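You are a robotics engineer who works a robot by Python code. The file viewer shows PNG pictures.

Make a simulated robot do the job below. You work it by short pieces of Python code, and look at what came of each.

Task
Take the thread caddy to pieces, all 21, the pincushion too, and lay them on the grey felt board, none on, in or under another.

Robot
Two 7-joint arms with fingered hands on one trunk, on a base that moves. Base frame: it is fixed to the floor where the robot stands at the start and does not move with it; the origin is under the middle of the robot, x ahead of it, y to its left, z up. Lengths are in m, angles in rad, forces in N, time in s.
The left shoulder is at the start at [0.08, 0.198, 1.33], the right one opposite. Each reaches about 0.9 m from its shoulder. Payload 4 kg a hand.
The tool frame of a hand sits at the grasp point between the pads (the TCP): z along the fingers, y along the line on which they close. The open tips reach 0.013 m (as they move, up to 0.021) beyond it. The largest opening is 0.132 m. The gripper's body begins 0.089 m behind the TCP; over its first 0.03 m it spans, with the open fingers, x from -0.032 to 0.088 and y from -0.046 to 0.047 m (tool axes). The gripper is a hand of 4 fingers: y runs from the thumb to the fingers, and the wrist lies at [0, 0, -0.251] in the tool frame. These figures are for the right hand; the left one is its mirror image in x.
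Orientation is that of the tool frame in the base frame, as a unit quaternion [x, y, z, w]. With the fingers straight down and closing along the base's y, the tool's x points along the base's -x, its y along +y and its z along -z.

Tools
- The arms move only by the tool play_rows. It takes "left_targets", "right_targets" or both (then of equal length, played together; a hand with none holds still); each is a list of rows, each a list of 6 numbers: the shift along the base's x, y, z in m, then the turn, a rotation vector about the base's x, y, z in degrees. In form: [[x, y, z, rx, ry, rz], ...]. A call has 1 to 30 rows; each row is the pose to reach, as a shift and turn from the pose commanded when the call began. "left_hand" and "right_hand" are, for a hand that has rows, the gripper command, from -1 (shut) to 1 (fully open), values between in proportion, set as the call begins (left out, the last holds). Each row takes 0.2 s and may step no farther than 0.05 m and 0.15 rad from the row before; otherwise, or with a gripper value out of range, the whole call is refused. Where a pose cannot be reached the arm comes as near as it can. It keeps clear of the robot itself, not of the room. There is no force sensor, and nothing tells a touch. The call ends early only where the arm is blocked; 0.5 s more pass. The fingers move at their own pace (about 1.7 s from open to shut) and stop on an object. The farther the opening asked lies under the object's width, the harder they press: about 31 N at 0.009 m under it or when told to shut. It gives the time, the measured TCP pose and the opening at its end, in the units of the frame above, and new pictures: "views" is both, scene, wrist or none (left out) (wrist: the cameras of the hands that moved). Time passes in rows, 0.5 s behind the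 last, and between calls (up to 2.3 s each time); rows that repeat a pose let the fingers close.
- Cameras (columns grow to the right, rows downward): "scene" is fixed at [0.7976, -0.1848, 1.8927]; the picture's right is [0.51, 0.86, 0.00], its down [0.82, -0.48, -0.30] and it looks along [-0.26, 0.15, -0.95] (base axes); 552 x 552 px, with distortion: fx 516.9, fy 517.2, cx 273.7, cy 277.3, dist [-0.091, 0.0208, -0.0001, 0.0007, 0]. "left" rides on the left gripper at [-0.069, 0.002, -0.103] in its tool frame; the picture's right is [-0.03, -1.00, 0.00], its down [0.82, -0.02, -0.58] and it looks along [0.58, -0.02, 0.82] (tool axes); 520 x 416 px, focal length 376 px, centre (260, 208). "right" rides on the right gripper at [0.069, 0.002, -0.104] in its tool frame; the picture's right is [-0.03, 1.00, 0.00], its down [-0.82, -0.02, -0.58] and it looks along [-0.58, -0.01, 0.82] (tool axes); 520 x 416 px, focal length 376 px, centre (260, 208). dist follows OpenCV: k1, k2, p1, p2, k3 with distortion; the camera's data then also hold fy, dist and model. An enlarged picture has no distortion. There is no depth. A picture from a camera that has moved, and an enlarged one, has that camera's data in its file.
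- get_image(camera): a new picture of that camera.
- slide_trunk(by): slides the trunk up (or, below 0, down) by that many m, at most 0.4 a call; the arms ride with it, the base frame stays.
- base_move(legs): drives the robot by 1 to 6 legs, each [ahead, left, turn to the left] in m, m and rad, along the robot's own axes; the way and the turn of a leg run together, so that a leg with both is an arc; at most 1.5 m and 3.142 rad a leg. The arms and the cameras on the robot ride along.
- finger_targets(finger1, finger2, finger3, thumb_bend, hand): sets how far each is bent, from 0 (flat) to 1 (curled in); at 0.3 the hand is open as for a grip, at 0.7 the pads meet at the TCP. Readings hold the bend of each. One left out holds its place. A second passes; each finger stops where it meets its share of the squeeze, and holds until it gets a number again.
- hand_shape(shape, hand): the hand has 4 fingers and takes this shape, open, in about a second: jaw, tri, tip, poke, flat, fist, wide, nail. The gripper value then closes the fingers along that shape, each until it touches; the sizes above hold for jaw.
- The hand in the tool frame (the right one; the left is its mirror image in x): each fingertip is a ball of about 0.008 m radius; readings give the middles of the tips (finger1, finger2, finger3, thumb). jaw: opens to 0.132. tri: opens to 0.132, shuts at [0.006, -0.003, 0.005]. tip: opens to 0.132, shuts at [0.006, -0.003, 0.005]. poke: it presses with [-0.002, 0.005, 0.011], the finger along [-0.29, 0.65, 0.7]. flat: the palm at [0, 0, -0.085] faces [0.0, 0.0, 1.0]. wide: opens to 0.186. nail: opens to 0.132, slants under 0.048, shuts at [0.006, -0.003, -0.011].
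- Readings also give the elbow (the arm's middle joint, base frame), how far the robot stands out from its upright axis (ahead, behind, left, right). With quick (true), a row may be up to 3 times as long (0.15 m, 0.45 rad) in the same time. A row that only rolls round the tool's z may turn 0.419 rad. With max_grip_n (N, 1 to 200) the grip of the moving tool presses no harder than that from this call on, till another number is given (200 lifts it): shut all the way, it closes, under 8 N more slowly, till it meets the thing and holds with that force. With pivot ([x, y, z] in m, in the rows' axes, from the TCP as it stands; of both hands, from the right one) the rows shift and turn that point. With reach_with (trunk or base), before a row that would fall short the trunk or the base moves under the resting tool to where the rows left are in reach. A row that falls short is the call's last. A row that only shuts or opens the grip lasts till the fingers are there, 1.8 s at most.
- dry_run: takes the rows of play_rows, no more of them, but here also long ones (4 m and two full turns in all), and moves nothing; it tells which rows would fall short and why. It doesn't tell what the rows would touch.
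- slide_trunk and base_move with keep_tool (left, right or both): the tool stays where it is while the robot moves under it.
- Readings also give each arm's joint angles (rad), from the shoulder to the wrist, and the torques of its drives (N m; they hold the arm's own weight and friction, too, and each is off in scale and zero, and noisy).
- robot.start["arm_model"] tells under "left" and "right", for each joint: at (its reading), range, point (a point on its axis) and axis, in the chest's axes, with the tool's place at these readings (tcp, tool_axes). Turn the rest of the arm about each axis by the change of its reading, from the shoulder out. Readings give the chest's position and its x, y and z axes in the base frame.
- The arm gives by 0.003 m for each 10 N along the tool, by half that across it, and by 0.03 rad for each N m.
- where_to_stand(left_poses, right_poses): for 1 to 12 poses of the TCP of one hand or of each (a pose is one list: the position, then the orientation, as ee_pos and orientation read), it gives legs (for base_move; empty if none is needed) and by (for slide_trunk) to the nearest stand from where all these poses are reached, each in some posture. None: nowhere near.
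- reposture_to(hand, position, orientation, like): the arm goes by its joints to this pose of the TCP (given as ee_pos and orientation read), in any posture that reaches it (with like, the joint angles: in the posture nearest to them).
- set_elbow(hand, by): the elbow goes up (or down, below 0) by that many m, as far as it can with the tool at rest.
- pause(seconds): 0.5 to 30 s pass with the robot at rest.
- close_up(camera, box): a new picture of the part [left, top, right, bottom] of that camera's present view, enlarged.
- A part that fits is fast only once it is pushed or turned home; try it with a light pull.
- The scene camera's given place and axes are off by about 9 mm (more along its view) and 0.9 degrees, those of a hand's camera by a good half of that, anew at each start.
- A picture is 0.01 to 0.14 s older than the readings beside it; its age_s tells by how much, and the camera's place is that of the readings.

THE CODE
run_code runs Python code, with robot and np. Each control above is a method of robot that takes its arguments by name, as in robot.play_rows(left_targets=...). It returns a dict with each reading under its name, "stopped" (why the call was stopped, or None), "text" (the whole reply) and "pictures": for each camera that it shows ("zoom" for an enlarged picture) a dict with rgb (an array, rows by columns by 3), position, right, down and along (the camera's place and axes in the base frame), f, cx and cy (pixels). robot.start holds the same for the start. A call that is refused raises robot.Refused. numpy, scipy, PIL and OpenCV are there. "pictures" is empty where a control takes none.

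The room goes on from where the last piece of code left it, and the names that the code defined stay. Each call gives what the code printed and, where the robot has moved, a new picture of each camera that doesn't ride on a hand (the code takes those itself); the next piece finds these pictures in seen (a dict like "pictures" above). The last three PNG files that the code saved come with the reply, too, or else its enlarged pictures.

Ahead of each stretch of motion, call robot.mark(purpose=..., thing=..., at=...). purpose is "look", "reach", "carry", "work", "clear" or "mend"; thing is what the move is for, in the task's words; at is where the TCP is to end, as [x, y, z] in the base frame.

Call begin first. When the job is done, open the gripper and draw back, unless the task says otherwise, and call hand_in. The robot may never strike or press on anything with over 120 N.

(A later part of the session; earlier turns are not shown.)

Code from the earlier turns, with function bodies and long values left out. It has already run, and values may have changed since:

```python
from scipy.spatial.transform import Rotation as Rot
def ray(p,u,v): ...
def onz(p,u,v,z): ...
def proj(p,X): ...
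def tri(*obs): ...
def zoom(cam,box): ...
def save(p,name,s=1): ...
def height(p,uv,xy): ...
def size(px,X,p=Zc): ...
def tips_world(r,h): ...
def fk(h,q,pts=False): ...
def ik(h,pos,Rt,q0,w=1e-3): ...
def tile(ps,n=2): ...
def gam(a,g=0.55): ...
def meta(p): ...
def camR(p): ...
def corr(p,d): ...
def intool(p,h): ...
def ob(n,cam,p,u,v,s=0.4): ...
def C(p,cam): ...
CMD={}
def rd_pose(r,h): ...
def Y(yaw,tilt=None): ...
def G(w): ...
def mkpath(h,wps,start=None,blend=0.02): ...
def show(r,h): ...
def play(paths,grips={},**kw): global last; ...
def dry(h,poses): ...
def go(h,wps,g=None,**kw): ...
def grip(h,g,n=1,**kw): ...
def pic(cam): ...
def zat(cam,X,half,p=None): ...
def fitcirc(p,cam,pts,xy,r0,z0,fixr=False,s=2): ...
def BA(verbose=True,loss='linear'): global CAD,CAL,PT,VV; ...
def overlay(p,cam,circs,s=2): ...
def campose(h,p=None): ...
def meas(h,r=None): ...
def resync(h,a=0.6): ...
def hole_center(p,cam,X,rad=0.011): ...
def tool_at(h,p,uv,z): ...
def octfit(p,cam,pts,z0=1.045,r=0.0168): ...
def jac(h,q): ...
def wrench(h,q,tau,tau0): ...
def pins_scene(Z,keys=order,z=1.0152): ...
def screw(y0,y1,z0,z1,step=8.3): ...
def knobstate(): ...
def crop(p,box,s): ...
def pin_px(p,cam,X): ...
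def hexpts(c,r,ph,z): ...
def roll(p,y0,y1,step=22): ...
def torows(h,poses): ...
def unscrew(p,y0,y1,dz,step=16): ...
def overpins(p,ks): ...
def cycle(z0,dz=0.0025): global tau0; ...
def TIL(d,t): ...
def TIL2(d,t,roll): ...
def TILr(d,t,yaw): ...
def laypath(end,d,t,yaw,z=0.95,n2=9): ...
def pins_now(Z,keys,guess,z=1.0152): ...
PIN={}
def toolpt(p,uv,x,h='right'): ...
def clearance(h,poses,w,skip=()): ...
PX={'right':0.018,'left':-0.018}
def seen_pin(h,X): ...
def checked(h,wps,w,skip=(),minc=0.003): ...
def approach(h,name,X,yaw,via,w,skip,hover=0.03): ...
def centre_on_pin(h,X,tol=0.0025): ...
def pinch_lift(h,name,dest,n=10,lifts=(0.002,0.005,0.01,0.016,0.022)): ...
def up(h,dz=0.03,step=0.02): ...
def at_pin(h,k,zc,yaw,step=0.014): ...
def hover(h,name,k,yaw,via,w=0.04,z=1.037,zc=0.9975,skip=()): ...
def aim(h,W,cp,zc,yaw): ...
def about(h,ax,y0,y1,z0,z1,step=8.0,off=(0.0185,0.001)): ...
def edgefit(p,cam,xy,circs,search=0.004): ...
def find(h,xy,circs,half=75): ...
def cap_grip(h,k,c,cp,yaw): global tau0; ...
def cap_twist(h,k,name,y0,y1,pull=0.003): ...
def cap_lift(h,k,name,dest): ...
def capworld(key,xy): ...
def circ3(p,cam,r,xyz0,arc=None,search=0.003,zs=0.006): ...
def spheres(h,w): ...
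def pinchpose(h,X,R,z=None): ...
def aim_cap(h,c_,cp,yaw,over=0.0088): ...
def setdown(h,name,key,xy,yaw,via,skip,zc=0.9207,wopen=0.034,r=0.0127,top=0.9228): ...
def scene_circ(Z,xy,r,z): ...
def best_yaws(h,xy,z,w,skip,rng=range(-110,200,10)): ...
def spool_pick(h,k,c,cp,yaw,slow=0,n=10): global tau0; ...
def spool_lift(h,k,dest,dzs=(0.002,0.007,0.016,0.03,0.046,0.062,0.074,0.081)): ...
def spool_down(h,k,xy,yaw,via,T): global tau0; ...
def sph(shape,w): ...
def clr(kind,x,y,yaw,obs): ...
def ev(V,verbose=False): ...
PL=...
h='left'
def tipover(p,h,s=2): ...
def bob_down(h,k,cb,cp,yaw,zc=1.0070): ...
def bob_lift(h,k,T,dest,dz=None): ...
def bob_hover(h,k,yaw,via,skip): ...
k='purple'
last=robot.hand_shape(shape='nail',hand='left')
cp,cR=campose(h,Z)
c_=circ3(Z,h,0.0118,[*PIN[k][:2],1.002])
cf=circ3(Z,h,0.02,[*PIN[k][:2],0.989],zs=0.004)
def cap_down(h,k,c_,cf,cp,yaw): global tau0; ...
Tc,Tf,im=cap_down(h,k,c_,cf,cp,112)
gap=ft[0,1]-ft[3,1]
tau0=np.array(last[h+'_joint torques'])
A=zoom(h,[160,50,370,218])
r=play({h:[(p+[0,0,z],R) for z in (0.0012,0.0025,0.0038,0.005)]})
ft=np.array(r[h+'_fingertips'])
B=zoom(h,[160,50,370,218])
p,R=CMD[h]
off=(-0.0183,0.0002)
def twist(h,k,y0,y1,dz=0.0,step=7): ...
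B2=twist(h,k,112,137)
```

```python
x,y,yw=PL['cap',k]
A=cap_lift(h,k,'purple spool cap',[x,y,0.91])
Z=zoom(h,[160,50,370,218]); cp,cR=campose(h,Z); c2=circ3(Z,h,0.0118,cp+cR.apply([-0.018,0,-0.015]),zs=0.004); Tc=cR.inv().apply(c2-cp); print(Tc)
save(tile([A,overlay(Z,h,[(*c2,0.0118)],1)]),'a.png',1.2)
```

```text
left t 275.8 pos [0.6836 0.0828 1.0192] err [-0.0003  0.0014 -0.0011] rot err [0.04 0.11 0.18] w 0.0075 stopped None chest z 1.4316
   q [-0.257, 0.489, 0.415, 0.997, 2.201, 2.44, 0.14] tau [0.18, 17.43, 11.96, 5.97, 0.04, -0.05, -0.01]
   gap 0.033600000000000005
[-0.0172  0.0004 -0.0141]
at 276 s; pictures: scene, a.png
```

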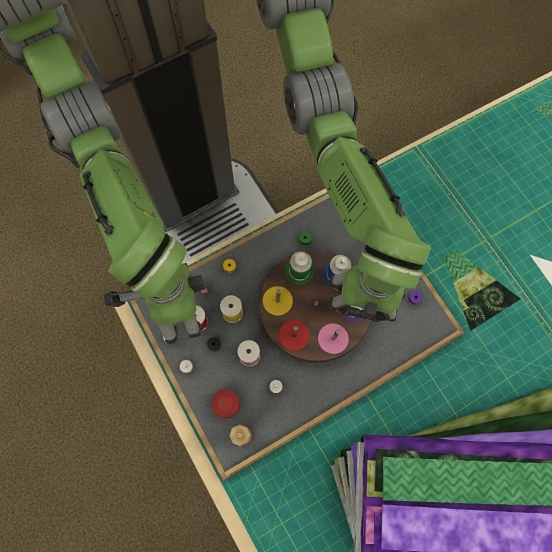

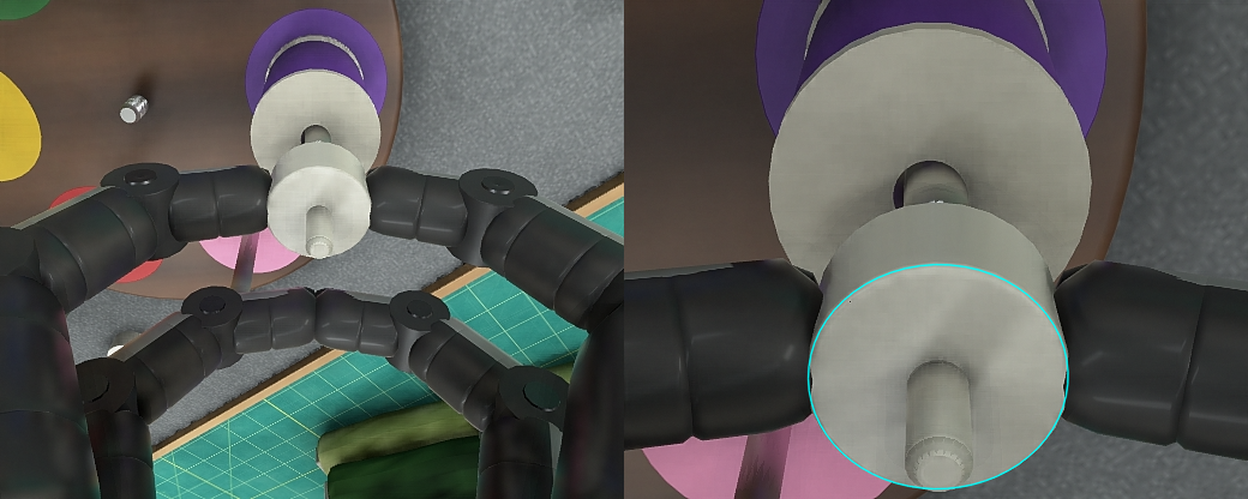

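```python
tp=pinchpose(h,[x,y,0.92],Y(yw))
A,B=setdown(h,'purple spool cap','cap_purple',(x,y),yw,[([tp[0]+0.002,tp[1]-0.004,1.018],Y(85),0.035),([tp[0],tp[1],0.965],Y(yw+3),0.035)],[],zc=0.9208,wopen=0.030)
capworld('cap_purple',(x,y))
save(tile([A,B]),'a.png')
print([(y,clearance(h,[(pinchpose(h,[*PIN['blue'][:2],0.998],Y(y)),Y(y))],0.031,['peg_blue','pin_blue','spool_blue'])[0]) for y in range(10,130,10)])
print([(y,clearance(h,[(pinchpose(h,[*PIN['blue'][:2],0.999],Y(y)),Y(y))],0.018,['peg_blue','pin_blue','spool_blue'])[0]) for y in range(10,130,10)])
```

```text
open clearance (0.0113, 'L_bob_purple', 0)
   rows 15 clearance (0.0102, 'L_bob_purple', 14)
left t 279.3 pos [0.7063 0.1547 0.9102] err [-0.0009  0.0001  0.0004] rot err [ 0.05 -0.1   0.13] w 0.0075 stopped None chest z 1.4316
   q [-0.115, 0.564, 0.272, 0.717, 2.539, 1.883, -1.129] tau [0.48, 18.08, 11.32, 5.96, 0.11, -0.1, 0.1]
   [0.707  0.1552 0.9098] gap 0.0326
left t 280.7 pos [0.7066 0.155  0.9101] err [-0.0006  0.0004  0.0003] rot err [ 0.05 -0.1   0.13] w 0.0296 stopped None chest z 1.4316
   q [-0.115, 0.565, 0.271, 0.716, 2.539, 1.881, -1.129] tau [-0.24, 17.48, 11.76, 6.04, -0.01, -0.08, 0.05]
   [[-0.0175, 0.0227, -0.0102], [0.0173, 0.0223, -0.0109], [0.0182, -0.0228, -0.0107], [-0.0192, -0.0233, -0.0111]]
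[(10, -0.0051), (20, 0.001), (30, 0.0059), (40, 0.0093), (50, 0.0145), (60, 0.0126), (70, 0.0087), (80, 0.0055), (90, -0.0001), (100, -0.0056), (110, -0.0054), (120, 0.0004)]
[(10, -0.0014), (20, 0.0015), (30, 0.0073), (40, 0.0095), (50, 0.0128), (60, 0.0122), (70, 0.0092), (80, 0.0069), (90, 0.0009), (100, -0.0015), (110, 0.0008), (120, 0.0056)]
at 281 s; pictures: scene, a.png
```

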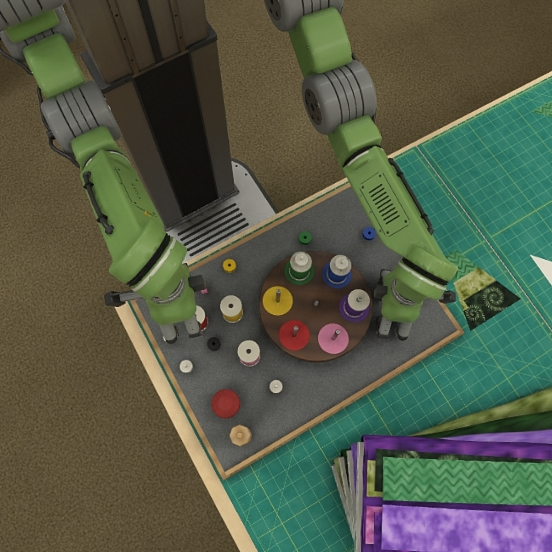

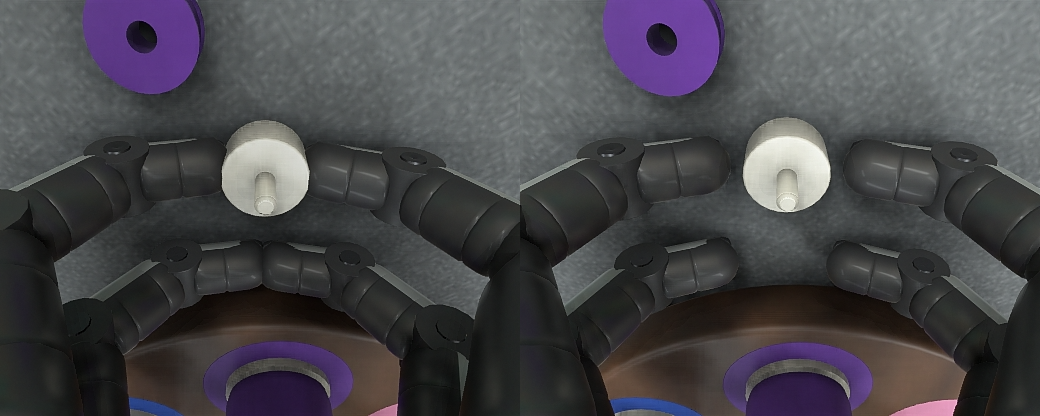

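```python
def cap_hover(h,k,yaw,via,skip):
    R=Y(yaw); tp=pinchpose(h,[*PIN[k][:2],0.998],R); robot.mark(purpose='reach',thing=k+' spool cap',at=[float(v) for v in tp])
    ps=checked(h,via+[([tp[0],tp[1],1.026],R,0.035)],0.032,skip); play({h:ps})
    Z=zat(h,[*PIN[k][:2],1.0],80); cp,cR=campose(h,Z); c_=circ3(Z,h,0.0118,[*PIN[k][:2],1.002],zs=0.004); cf=circ3(Z,h,0.02,[*PIN[k][:2],0.989],zs=0.004)
    print('   collar',c_,'flange',cf,'cam tcp',cp,'meas',meas(h)[0]); im=overlay(Z,h,[(*c_,0.0118),(*cf,0.02)],1)
    if np.hypot(*(c_-cf)[:2])>0.002 or abs(cf[2]-0.989)>0.0025 or abs(c_[2]-1.001)>0.003: save(im,'a.png'); raise RuntimeError('look')
    return c_,cf,cp,im
k='blue'; p=CMD[h][0]
c_,cf,cp,im0=cap_hover(h,k,42,up(h,0.035,0.02)+[([p[0]-0.01,p[1]+0.002,1.022],Y(50),0.04)],['L_cap_purple','L_cap_purple_pin'])
Tc,Tf,im=cap_down(h,k,c_,cf,cp,42)
save(tile([im0,im]),'a.png',1.2)
```

```text
rows 9 clearance (0.0114, 'base', 0)
left t 283.0 pos [0.5833 0.0915 1.027 ] err [-0.0004  0.0006  0.001 ] rot err [0.32 0.12 0.09] w 0.0301 stopped None chest z 1.4324
   q [-0.297, -0.087, 1.005, 1.061, 2.063, 2.611, -1.614] tau [0.48, 11.97, 11.73, 5.82, -0.07, 0.0, 0.02]
   collar [0.5967 0.1023 1.0009] flange [0.5969 0.1026 0.9887] cam tcp [0.5835 0.0924 1.0277] meas [0.5834 0.0919 1.0273]
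   rows 4 clearance (0.0083, 'spool_green', 3)
left t 284.1 pos [0.5829 0.0893 0.9867] err [-0.0008  0.0003  0.0023] rot err [ 0.3  -0.13  0.2 ] w 0.0306 stopped None chest z 1.4313
   q [-0.3, -0.049, 0.834, 1.124, 2.189, 2.452, -1.485] tau [0.17, 10.25, 9.7, 4.91, 0.15, -0.07, 0.07]
   [[-0.0182, 0.0235, -0.0111], [0.0173, 0.0223, -0.0109], [0.0182, -0.0228, -0.0107], [-0.0192, -0.0233, -0.0111]]
   collar [0.5981 0.1028 1.0026] flange [0.5978 0.1026 0.9895] in tool [-0.0185  0.0002 -0.0156] [-0.0182  0.0002 -0.0026] meas [0.5837 0.0898 0.9868]
at 284 s; pictures: scene, a.png
```

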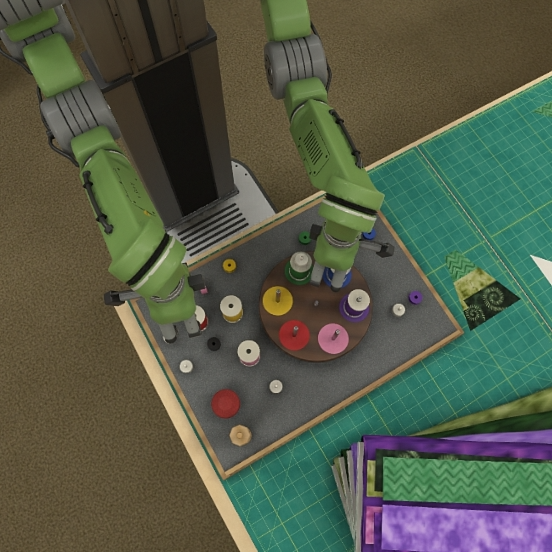

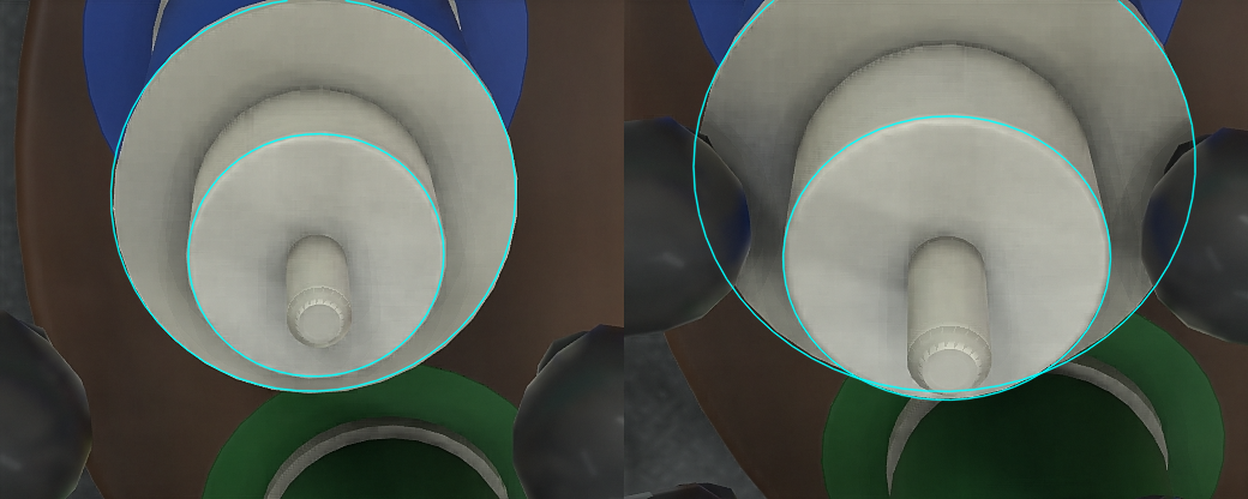

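```python
def cap_free(h,k,y0,y1,rise,pull=0.0048):
    global tau0
    p,R=CMD[h]; r=play({h:[(p+[0,0,rise],R)]*2},{h:-1},max_grip_n=20); ft=np.array(r[h+'_fingertips']); gap=ft[0,1]-ft[3,1]; print('  ',ft.tolist(),gap); tau0=np.array(last[h+'_joint torques']); A=zoom(h,[160,50,370,218])
    if not 0.029<gap<0.042: save(A,'a.png'); raise RuntimeError('odd')
    p,R=CMD[h]; off=np.array([PX[h]*1.015,0,0]); ax=p+R.apply(off); ps=[]
    for z,a in ((0.25,0),(0.5,0),(0.75,0.05),(0.95,0.2),(1,0.45),(1,0.72),(1,1)):
        Rq=Rot.from_euler('z',(y1-y0)*a,degrees=True)*R; ps.append((ax-Rq.apply(off)+[0,0,pull*z],Rq))
    cl=clearance(h,ps,0.018,['spool_'+k,'peg_'+k,'pin_'+k]); t=dry(h,ps); print('   clearance',cl)
    if cl[0]<0.002 or 'every row' not in t: raise RuntimeError(str(cl)+t)
    robot.mark(purpose='work',thing=k+' spool cap',at=[float(v) for v in ps[-1][0]])
    r=play({h:ps}); ft=np.array(r[h+'_fingertips']); print('  ',ft.tolist(),'gap',round(ft[0,1]-ft[3,1],4),meas(h)[0],'cmd z',CMD[h][0][2])
    print('   wrench',wrench(h,last[h+'_joint angles'],last[h+'_joint torques'],tau0))
    return A,zoom(h,[160,50,370,218])
A,B=cap_free(h,k,42,66,0.0018); save(tile([A,B]),'a.png',1.2)
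```

```text
left t 285.0 pos [0.5828 0.0896 0.9867] err [-0.0009  0.0006  0.0005] rot err [ 0.15 -0.07  0.2 ] w 0.0182 stopped None chest z 1.432
   q [-0.298, -0.051, 0.838, 1.124, 2.187, 2.456, -1.489] tau [0.15, 11.36, 10.67, 5.87, 0.11, -0.04, 0.05]
   [[-0.0176, 0.0196, -0.0115], [0.0179, 0.0132, -0.0104], [0.0176, -0.0132, -0.0102], [-0.0182, -0.0202, -0.0111]] 0.0398
   clearance (0.0087, 'spool_green', 0)
left t 286.8 pos [0.5889 0.0842 0.9888] err [-0.0009 -0.0003 -0.0022] rot err [-0.03 -0.16  0.01] w 0.0068 stopped None chest z 1.4319
   q [-0.304, 0.005, 0.761, 1.166, 2.159, 2.496, -1.096] tau [0.29, 14.28, 13.17, 7.51, -0.48, -0.23, 0.09]
   [[-0.0179, 0.0169, -0.0107], [0.0179, 0.0061, -0.0109], [0.0172, -0.0063, -0.0105], [-0.0194, -0.0154, -0.0099]] gap 0.0323 [0.5891 0.085  0.9896] cmd z 0.990993688972003
   wrench [-0.57  1.81  6.84  0.16  0.01  0.05]
at 287 s; pictures: scene, a.png
```

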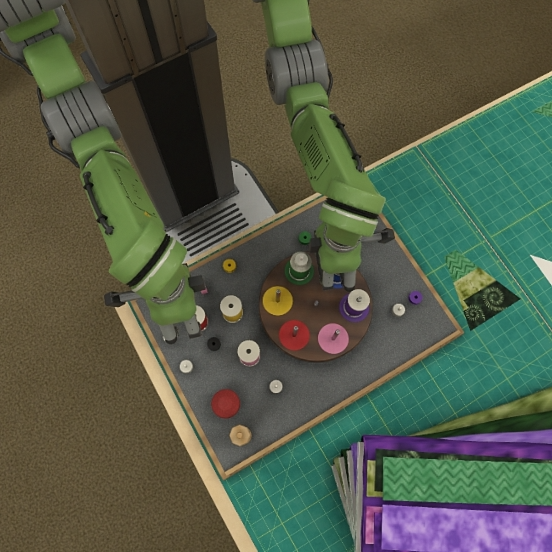

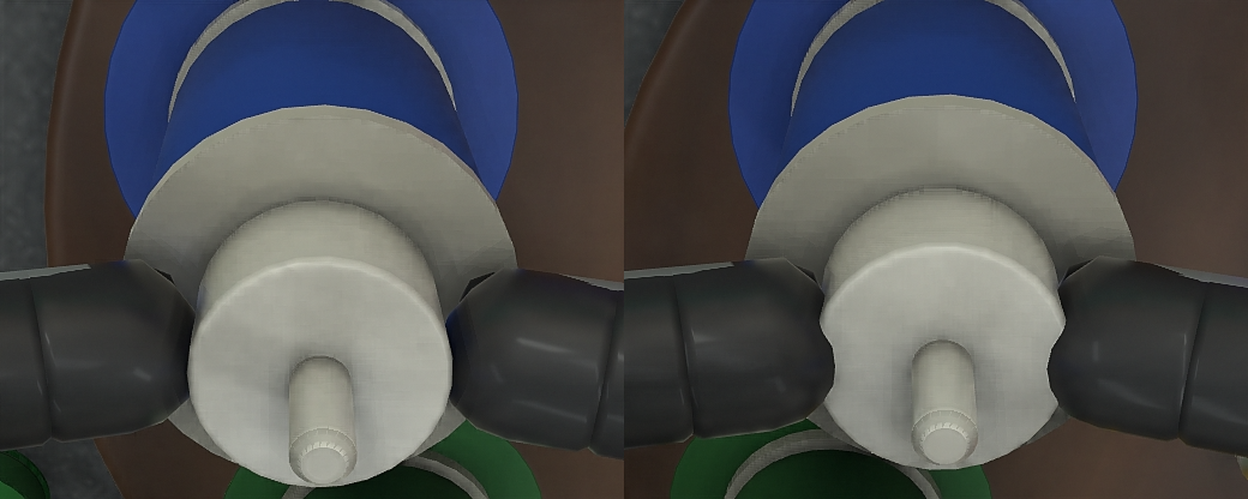

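```python
B2=twist(h,k,66,80,dz=0.0012,step=5); save(tile([B,B2]),'a.png',1.2)
```

```text
clearance (0.0061, 'peg_green', 2)
left t 287.7 pos [0.593  0.0836 0.99  ] err [-0.0011  0.0003 -0.0022] rot err [0.1  0.24 0.02] w 0.0062 stopped None chest z 1.4319
   q [-0.302, 0.045, 0.714, 1.18, 2.143, 2.519, -0.873] tau [0.76, 15.92, 14.22, 7.78, -0.3, -0.2, 0.11]
   [[-0.0183, 0.0163, -0.0104], [0.0179, 0.0061, -0.0109], [0.0172, -0.0063, -0.0105], [-0.0194, -0.0154, -0.0099]] gap 0.0317 [0.5935 0.0835 0.9898] cmd z 0.992193688972003
   wrench [0.74 1.19 8.38 0.06 0.11 0.09]
at 288 s; pictures: scene, a.png
```

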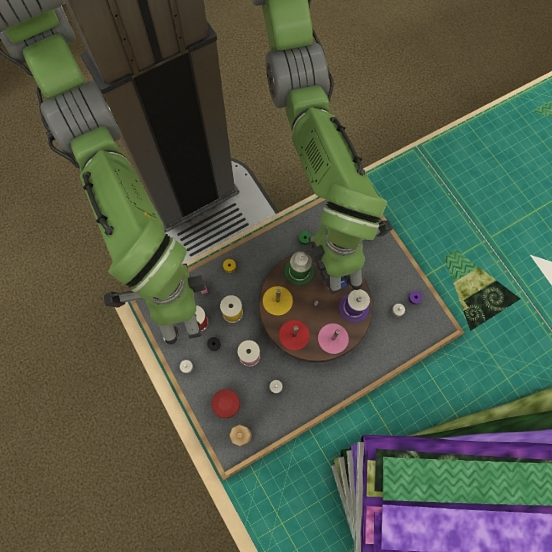

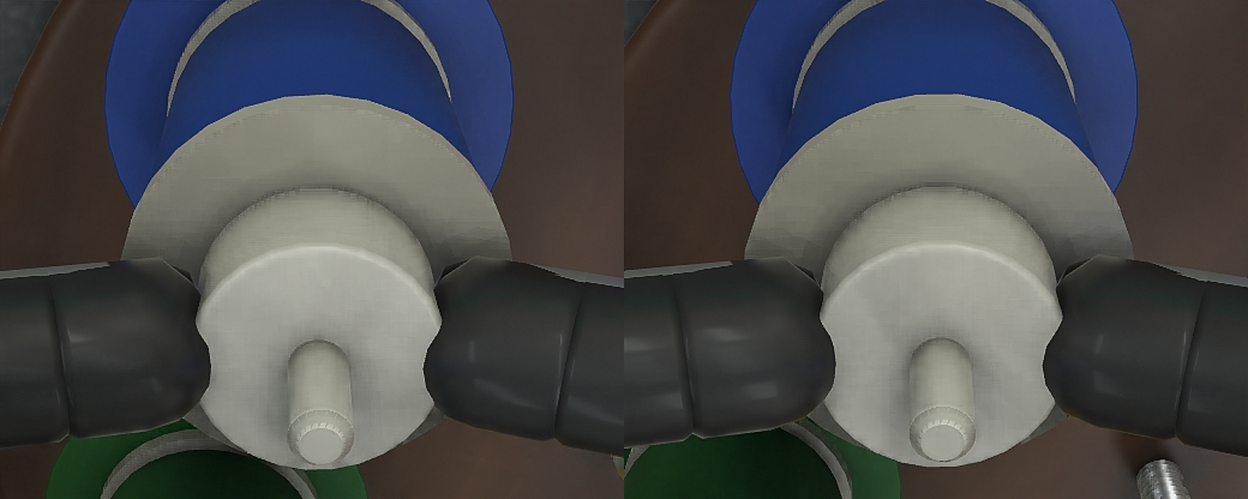

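```python
B3=twist(h,k,80,58,dz=0.0014,step=6); save(tile([B2,B3]),'a.png',1.2)
```

```text
clearance (0.0091, 'peg_green', 0)
left t 289.0 pos [0.5879 0.0875 0.9897] err [ 0.0004  0.0017 -0.0039] rot err [0.04 0.16 0.25] w 0.0064 stopped None chest z 1.4312
   q [-0.302, -0.016, 0.803, 1.141, 2.155, 2.501, -1.237] tau [-0.54, 15.37, 14.24, 7.46, 0.19, 0.27, -0.02]
   [[-0.0183, 0.0163, -0.0104], [0.0179, 0.0061, -0.0109], [0.0172, -0.0063, -0.0105], [-0.0194, -0.0154, -0.0099]] gap 0.0317 [0.5876 0.0874 0.9903] cmd z 0.993593688972003
   wrench [-1.3  -0.44  8.84  0.11  0.1  -0.05]
at 289 s; pictures: scene, a.png
```

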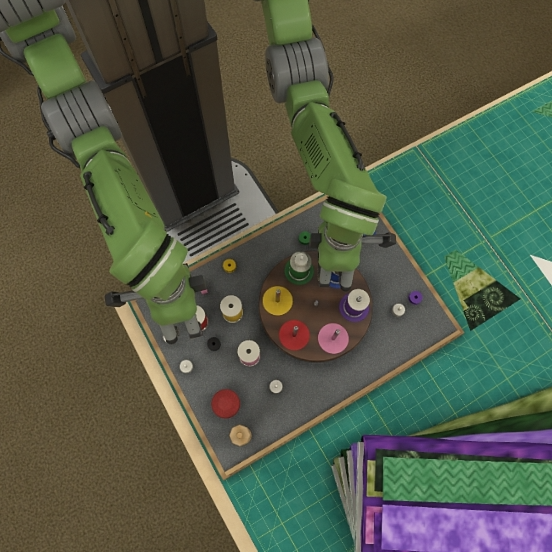

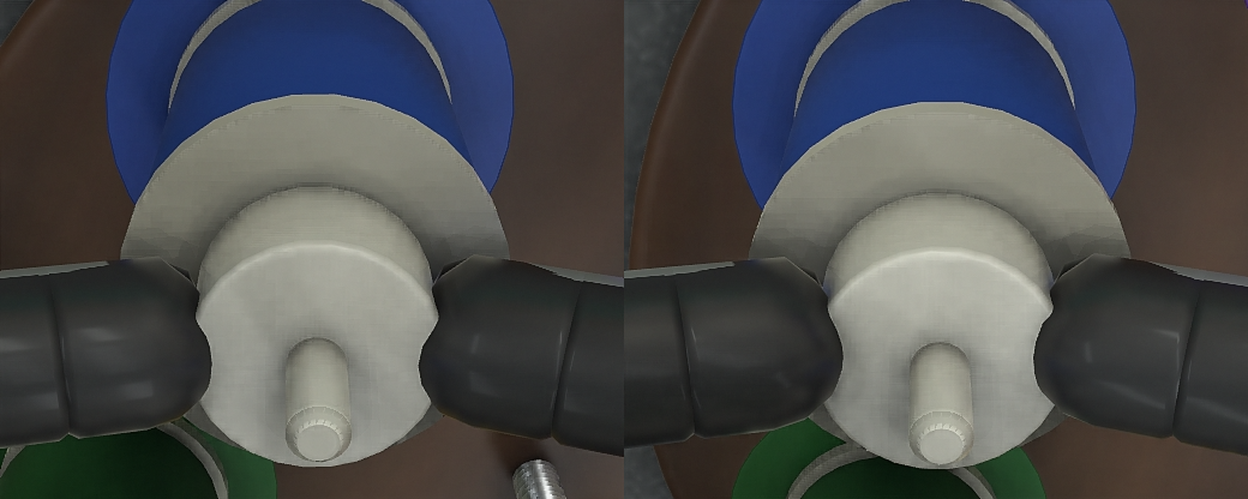

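```python
Z=zat(h,[*PIN[k][:2],0.998],85); cp,cR=campose(h,Z); c2=circ3(Z,h,0.0118,[*PIN[k][:2],1.002],zs=0.004); f2=circ3(Z,h,0.02,[*PIN[k][:2],0.989],zs=0.004)
print('collar',c2,'flange',f2,'tool',cR.inv().apply(c2-cp),cR.inv().apply(f2-cp),cp)
L=pic(h)
save(tile([overlay(Z,h,[(*c2,0.0118),(*f2,0.02)],1),overlay(L,h,[(0.627,0.0355,0.933,0.1085)],1)]),'a.png',1.3)
S=zat('scene',[0.6255,0.0338,0.93],80); save(overlay(S,'scene',[(0.6255,0.0338,0.933,0.1085)],2),'b.png')
```

```text
collar [0.5961 0.1018 1.0009] flange [0.5962 0.1023 0.9892] tool [-0.0169  0.0001 -0.01  ] [-0.0174  0.0003  0.0017] [0.5872 0.0874 0.991 ]
at 289 s; pictures: a.png, b.png
```

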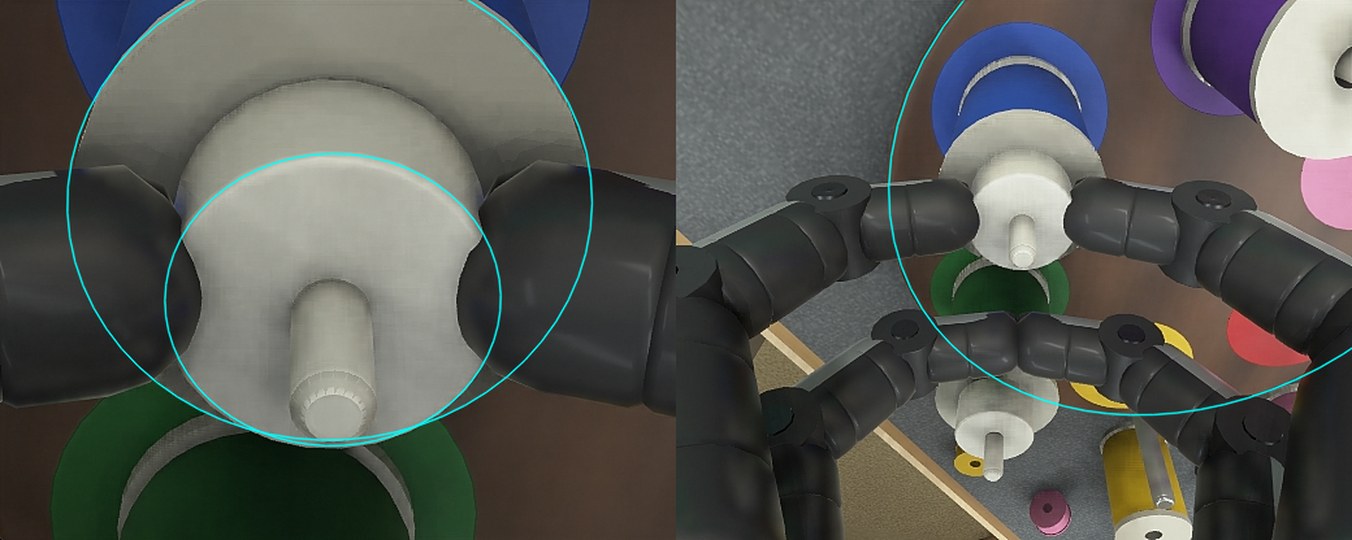

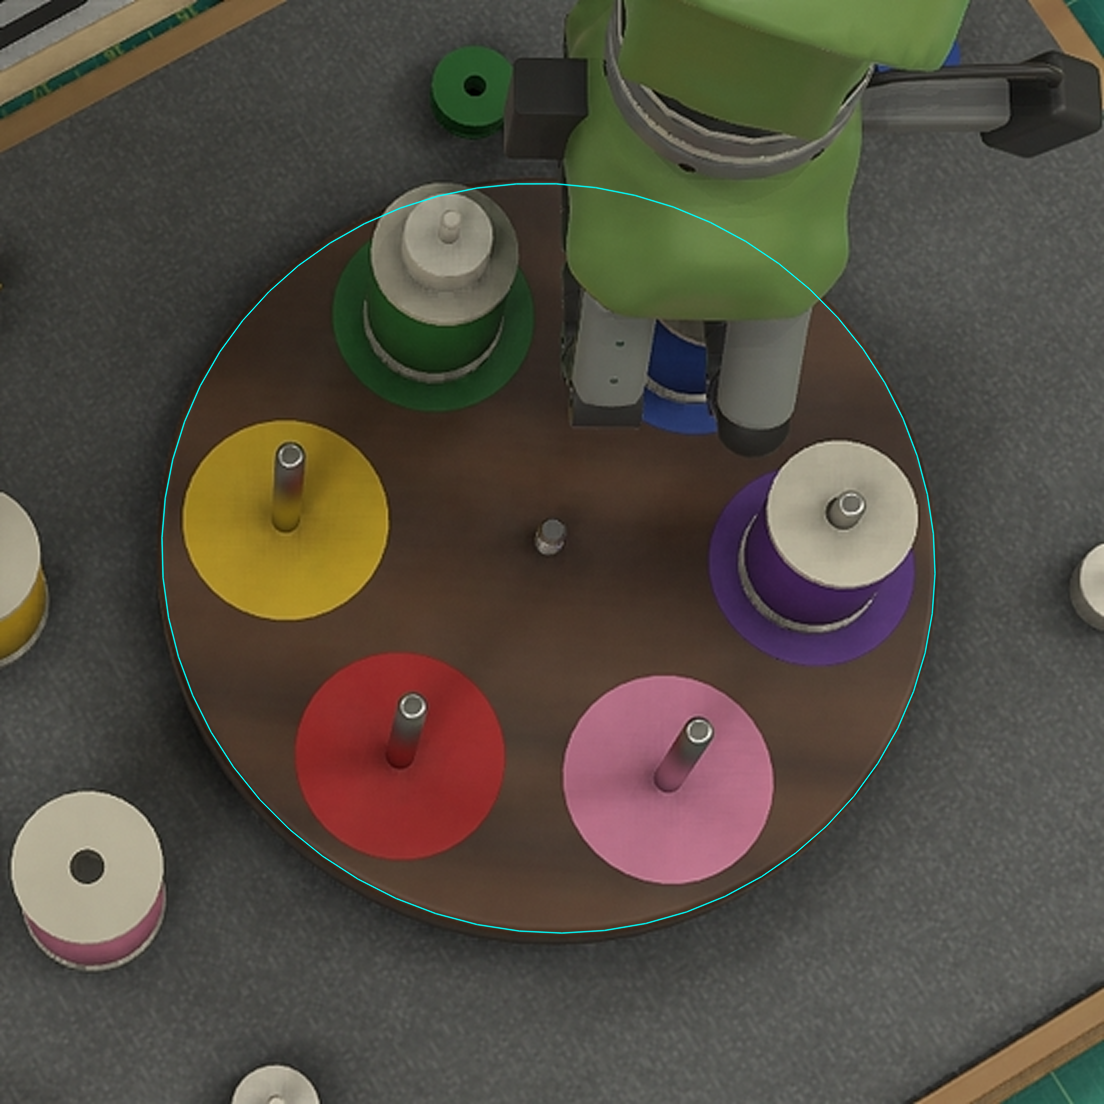

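```python
p,R=CMD[h]; c=np.r_[(c2[:2]+f2[:2])/2,0]; mp=meas(h)[0]
X=np.r_[p[:2]+(c-cp)[:2]+0.6*(mp-p)[:2],0.9864+0.011]; tp=pinchpose(h,X,Y(44)); print(X,tp)
robot.mark(purpose='mend',thing='blue spool cap',at=[float(v) for v in tp])
X1=np.r_[X[:2],0.9895+0.011]
ps=[(pinchpose(h,X1,Y(58)),Y(58)),(pinchpose(h,X1-[0,0,0.0005],Y(57)),Y(57)),(pinchpose(h,X1-[0,0,0.0015],Y(50)),Y(50)),(tp,Y(44))]
print(clearance(h,ps,0.031,['spool_'+k,'peg_'+k,'pin_'+k]))
play({h:ps},{h:G(0.029)}); print(last[h+'_fingertips'])
Z=zat(h,[*PIN[k][:2],0.998],85); cp,cR=campose(h,Z); c2=circ3(Z,h,0.0118,[*PIN[k][:2],1.002],zs=0.004); f2=circ3(Z,h,0.02,[*PIN[k][:2],0.989],zs=0.004)
print('collar',c2,'flange',f2,'tool',cR.inv().apply(c2-cp),cR.inv().apply(f2-cp),cp)
save(overlay(Z,h,[(*c2,0.0118),(*f2,0.02)],2),'a.png')
```

```text
[0.5964 0.1014 0.9974] [0.5835 0.0889 0.9864]
(0.0098, 'spool_green', 3)
left t 290.3 pos [0.5813 0.0876 0.9874] err [-0.0022 -0.0013  0.001 ] rot err [ 0.11  0.04 -0.21] w 0.0289 stopped None chest z 1.4326
   q [-0.298, -0.049, 0.836, 1.122, 2.185, 2.461, -1.463] tau [0.03, 11.28, 10.78, 5.54, 0.02, -0.02, 0.1]
[[-0.018, 0.0234, -0.0119], [0.0179, 0.0221, -0.0105], [0.0178, -0.0213, -0.0111], [-0.0175, -0.0233, -0.0105]]
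collar [0.5969 0.1012 1.0004] flange [0.5973 0.1014 0.9887] tool [-0.018   0.0001 -0.0144] [-0.0184 -0.     -0.0026] [0.584  0.0887 0.9861]
at 290 s; pictures: scene, a.png
```

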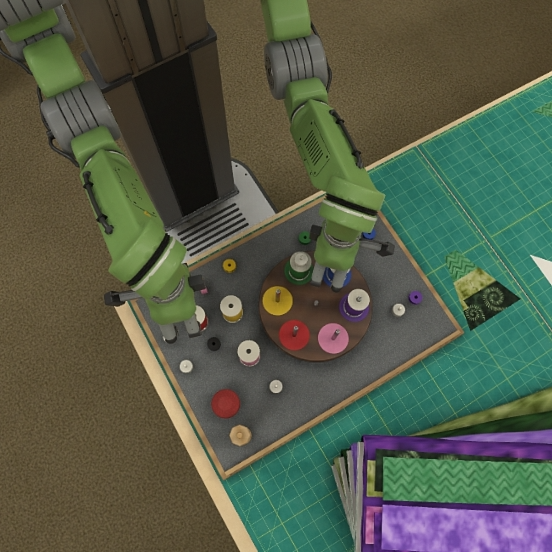

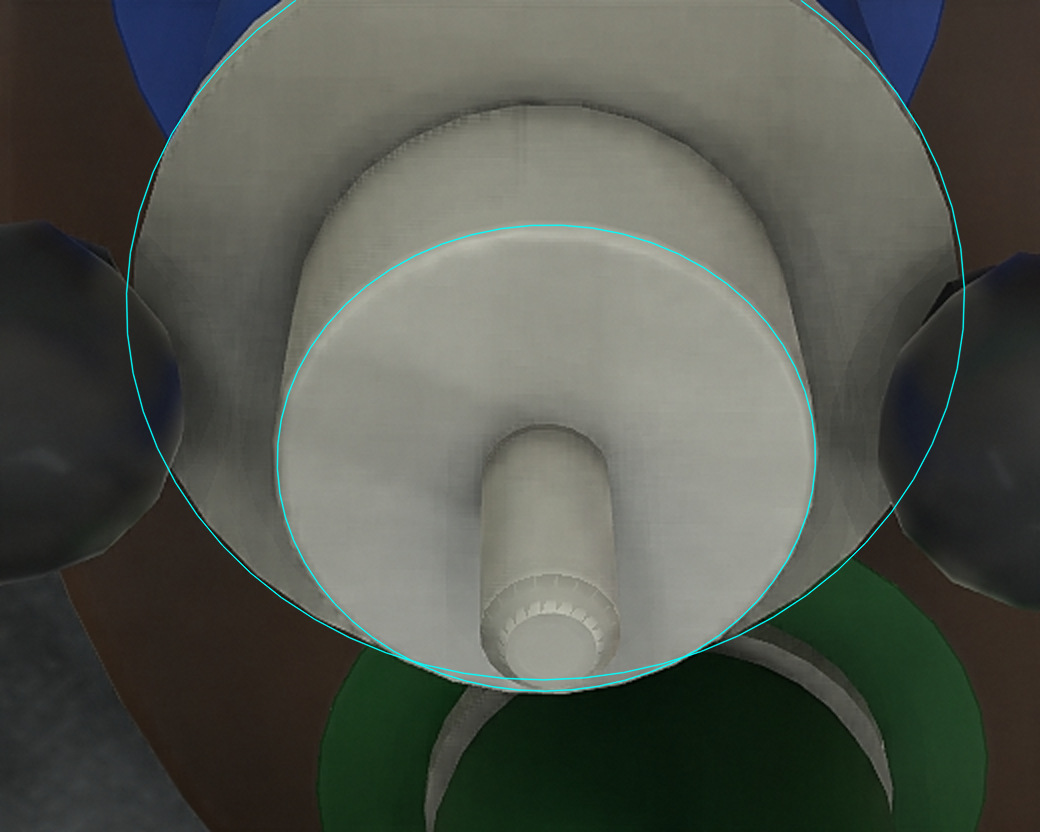

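```python
r=grip(h,-1,5,max_grip_n=30); ft=np.array(r[h+'_fingertips']); gap=ft[0,1]-ft[3,1]; print(ft.tolist(),gap); tau0=np.array(last[h+'_joint torques']); A=zoom(h,[160,50,370,218])
if not 0.028<gap<0.042: save(A,'a.png'); raise RuntimeError('odd')
p,R=CMD[h]; robot.mark(purpose='work',thing='blue spool cap',at=[float(v) for v in p+[0,0,0.0065]])
r=play({h:[(p+[0,0,z],R) for z in (0.0018,0.0036,0.0052,0.0065)]}); ft=np.array(r[h+'_fingertips']); print(ft.tolist(),ft[0,1]-ft[3,1],meas(h)[0])
print('wrench',wrench(h,last[h+'_joint angles'],last[h+'_joint torques'],tau0))
B=zoom(h,[160,50,370,218]); save(tile([A,B]),'a.png',1.3)
Z=zat(h,[*PIN[k][:2],0.998],85); cp,cR=campose(h,Z); c2=circ3(Z,h,0.0118,[*PIN[k][:2],1.004],zs=0.006); f2=circ3(Z,h,0.02,[*PIN[k][:2],0.989],zs=0.004)
print('collar',c2,'flange',f2,'tool',cR.inv().apply(c2-cp),cR.inv().apply(f2-cp),cp)
```

```text
left t 291.9 pos [0.5824 0.0885 0.9862] err [-0.0011 -0.0004 -0.0002] rot err [0.02 0.26 0.05] w 0.0127 stopped None chest z 1.4326
   q [-0.298, -0.047, 0.836, 1.121, 2.183, 2.464, -1.463] tau [-0.19, 12.6, 12.39, 6.38, -0.32, -0.33, -0.04]
[[-0.0181, 0.0229, -0.0109], [0.0177, 0.0049, -0.0126], [0.0184, -0.0054, -0.0125], [-0.0191, -0.017, -0.0119]] 0.039900000000000005
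left t 293.2 pos [0.5835 0.0895 0.994 ] err [-0.      0.0006  0.0011] rot err [ 0.17  0.19 -0.1 ] w 0.007 stopped None chest z 1.4326
   q [-0.298, -0.052, 0.86, 1.114, 2.164, 2.489, -1.482] tau [-0.06, 11.95, 11.32, 5.86, 0.03, -0.03, 0.09]
[[-0.0173, 0.015, -0.0134], [0.0181, 0.004, -0.0123], [0.0167, -0.0039, -0.0124], [-0.0173, -0.014, -0.0119]] 0.028999999999999998 [0.5838 0.0901 0.9936]
wrench [ 0.17 -1.2  -2.3  -0.11  0.04  0.14]
collar [0.5968 0.103  1.01  ] flange [0.5969 0.1036 0.9875] tool [-0.0176  0.     -0.0168] [-0.0182  0.0003  0.0057] [0.5841 0.0908 0.9932]
at 293 s; pictures: scene, a.png
```

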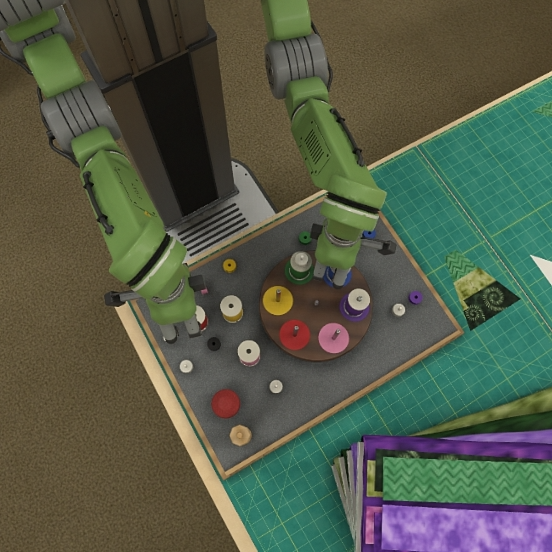

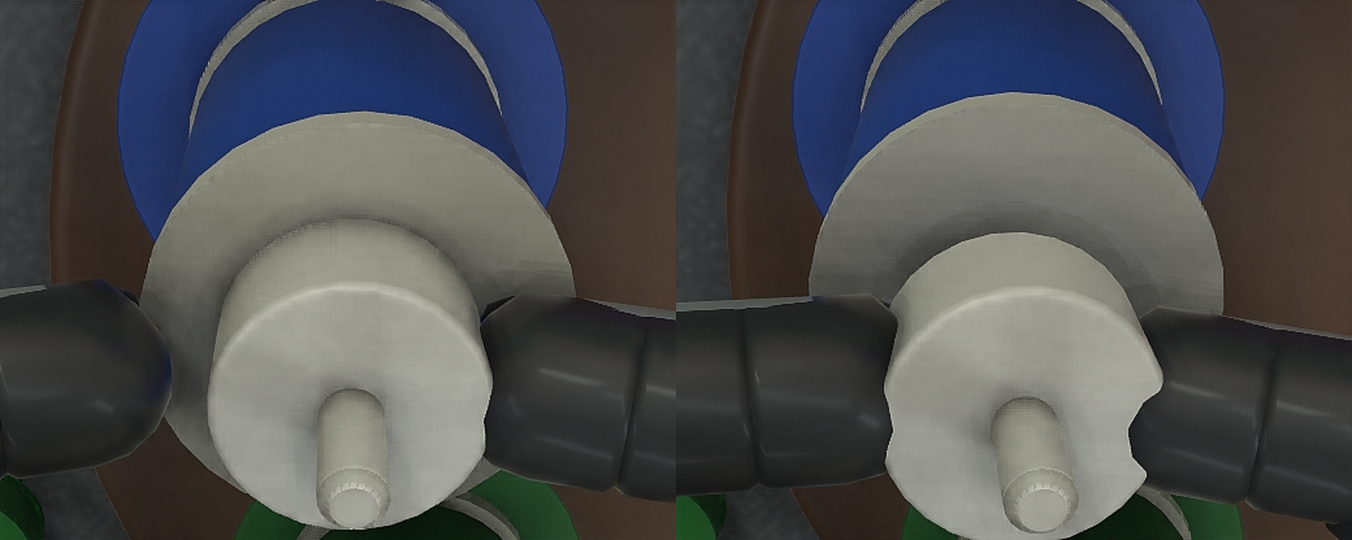

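```python
x,y,yw=PL['cap',k]
A=cap_lift(h,k,'blue spool cap',[x,y,0.91])
Z=zoom(h,[160,60,370,228]); cp,cR=campose(h,Z); c2=circ3(Z,h,0.0118,cp+cR.apply([-0.018,0,-0.016]),zs=0.004); Tc=cR.inv().apply(c2-cp); print(Tc,last[h+'_fingertips'])
save(tile([A,overlay(Z,h,[(*c2,0.0118)],1)]),'a.png',1.2)
```

```text
left t 294.9 pos [0.5836 0.0883 1.0221] err [ 0.0001 -0.0006  0.0002] rot err [ 0.17  0.19 -0.1 ] w 0.0068 stopped None chest z 1.4326
   q [-0.298, -0.077, 0.976, 1.072, 2.08, 2.595, -1.566] tau [0.19, 12.3, 11.73, 5.83, 0.02, -0.04, 0.02]
   gap 0.032100000000000004
[-0.0191  0.001  -0.0173] [[-0.0179, 0.0178, -0.0124], [0.0184, 0.0041, -0.0108], [0.0182, -0.0042, -0.0112], [-0.0172, -0.0143, -0.0111]]
at 295 s; pictures: scene, a.png
```

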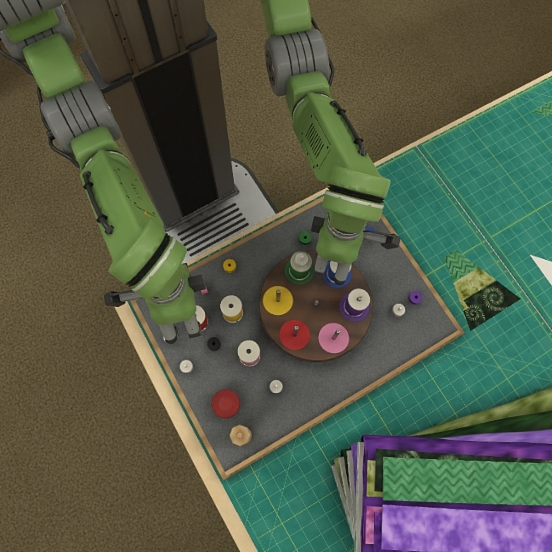

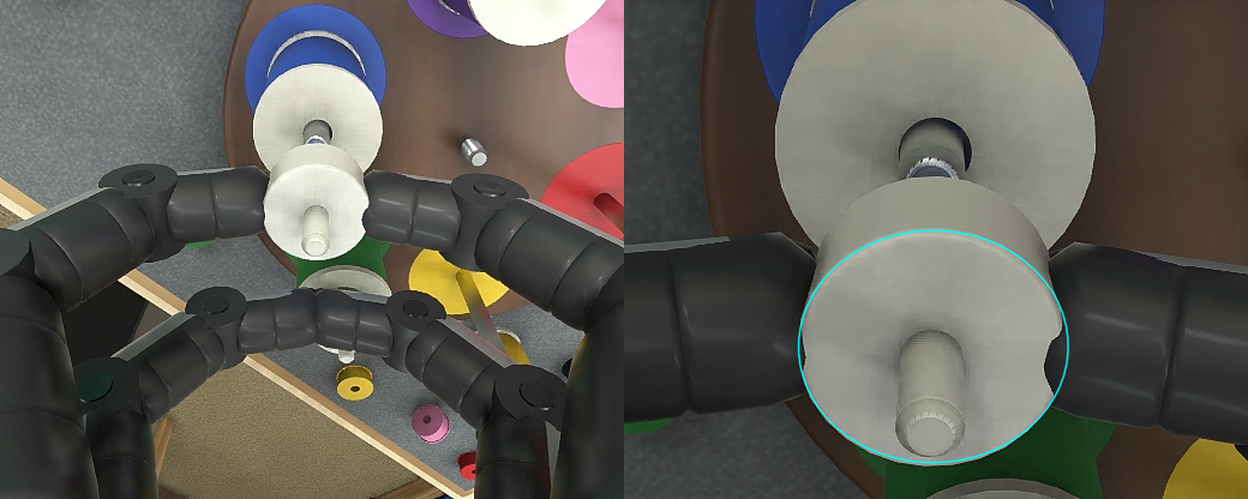

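```python
tp=pinchpose(h,[x,y,0.92],Y(yw))
A,B=setdown(h,'blue spool cap','cap_blue',(x,y),yw,[([tp[0]-0.008,tp[1]-0.012,1.018],Y(yw-2),0.035)],[],zc=0.9206,wopen=0.030)
capworld('cap_blue',(x,y))
save(tile([A,B]),'a.png')
print([(y,clearance(h,[(pinchpose(h,[*PIN['green'][:2],0.998],Y(y)),Y(y))],0.031,['peg_green','pin_green','spool_green'])[0]) for y in range(-10,130,10)])
```

```text
open clearance (0.0101, 'L_bob_blue', 0)
   rows 9 clearance (0.0117, 'base', 8)
left t 297.2 pos [0.6396 0.194  0.9096] err [ 0.0001 -0.0001 -0.    ] rot err [0.   0.   0.01] w 0.0058 stopped None chest z 1.4323
   q [-0.051, 0.188, 0.492, 1.018, 2.426, 2.094, -1.152] tau [-0.34, 13.31, 11.43, 6.35, 0.07, -0.1, 0.03]
   [0.6399 0.1946 0.9091] gap 0.0313
left t 298.7 pos [0.6398 0.1944 0.9097] err [0.0003 0.0003 0.0001] rot err [0.   0.   0.01] w 0.0311 stopped None chest z 1.4323
   q [-0.049, 0.188, 0.492, 1.018, 2.426, 2.093, -1.154] tau [0.07, 13.8, 11.53, 6.13, -0.04, -0.03, 0.04]
   [[-0.0182, 0.0241, -0.0112], [0.0179, 0.0224, -0.0106], [0.0179, -0.0232, -0.0106], [-0.0184, -0.0224, -0.0111]]
[(-10, 0.0132), (0, 0.0187), (10, 0.0182), (20, 0.0159), (30, 0.0167), (40, 0.0155), (50, 0.0075), (60, 0.0032), (70, 0.005), (80, 0.0118), (90, 0.0193), (100, 0.0242), (110, 0.0178), (120, 0.0126)]
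at 299 s; pictures: scene, a.png
```

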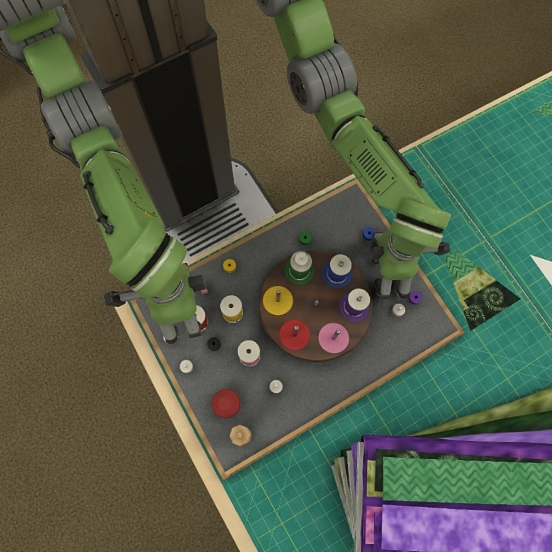

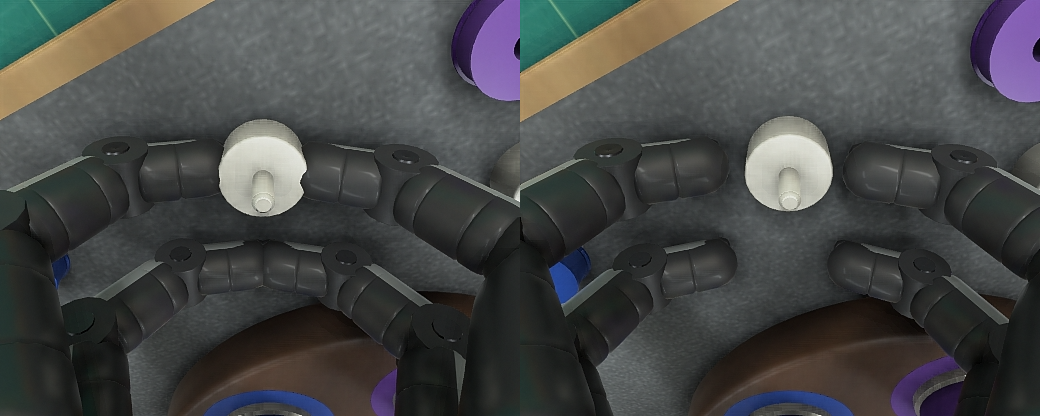

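```python
k='green'; p=CMD[h][0]
c_,cf,cp,im0=cap_hover(h,k,22,up(h,0.035,0.02)+[([p[0]-0.022,p[1]-0.016,1.026],Y(50),0.04)],['L_cap_blue','L_cap_blue_pin'])
# height by the value that proved right at the last two caps
zz=0.9870+0.011-0.0088+0.0132-(CMD[h][0][2]-cp[2]); print(zz,c_[2],cf[2]+0.0132)
Tc,Tf,im=cap_down(h,k,np.r_[c_[:2],zz],np.r_[cf[:2],zz-0.0132],cp,22)
save(tile([im0,im]),'a.png',1.2)
```

```text
rows 10 clearance (0.0115, 'base', 0)
left t 301.1 pos [0.5362 0.036  1.0259] err [-0.0012 -0.0005 -0.0001] rot err [ 0.29 -0.29  0.01] w 0.0311 stopped None chest z 1.4318
   q [-0.456, -0.209, 1.091, 1.107, 2.051, 2.625, -1.817] tau [0.64, 10.37, 11.85, 5.7, 0.09, 0.0, -0.01]
   collar [0.5529 0.0422 1.0016] flange [0.5532 0.0421 0.9885] cam tcp [0.5371 0.0364 1.0276] meas [0.5366 0.0362 1.0267]
1.0039798980421621 1.0015538780985025 1.0016671367626266
   rows 4 clearance (0.0152, 'rod_yellow', 3)
left t 302.2 pos [0.5371 0.0362 0.9876] err [0.0004 0.0007 0.0006] rot err [-0.02  0.11  0.15] w 0.0311 stopped None chest z 1.4322
   q [-0.457, -0.168, 0.923, 1.166, 2.168, 2.484, -1.7] tau [0.06, 10.02, 11.62, 6.17, 0.06, -0.05, 0.08]
   [[-0.0182, 0.0221, -0.0116], [0.0179, 0.0224, -0.0106], [0.0179, -0.0232, -0.0106], [-0.0184, -0.0224, -0.0111]]
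   collar [0.5528 0.0431 1.0032] flange [0.5536 0.0433 0.9913] in tool [-0.017   0.0003 -0.0138] [-0.0178  0.0002 -0.0018] meas [0.5371 0.0363 0.9885]
at 302 s; pictures: scene, a.png
```

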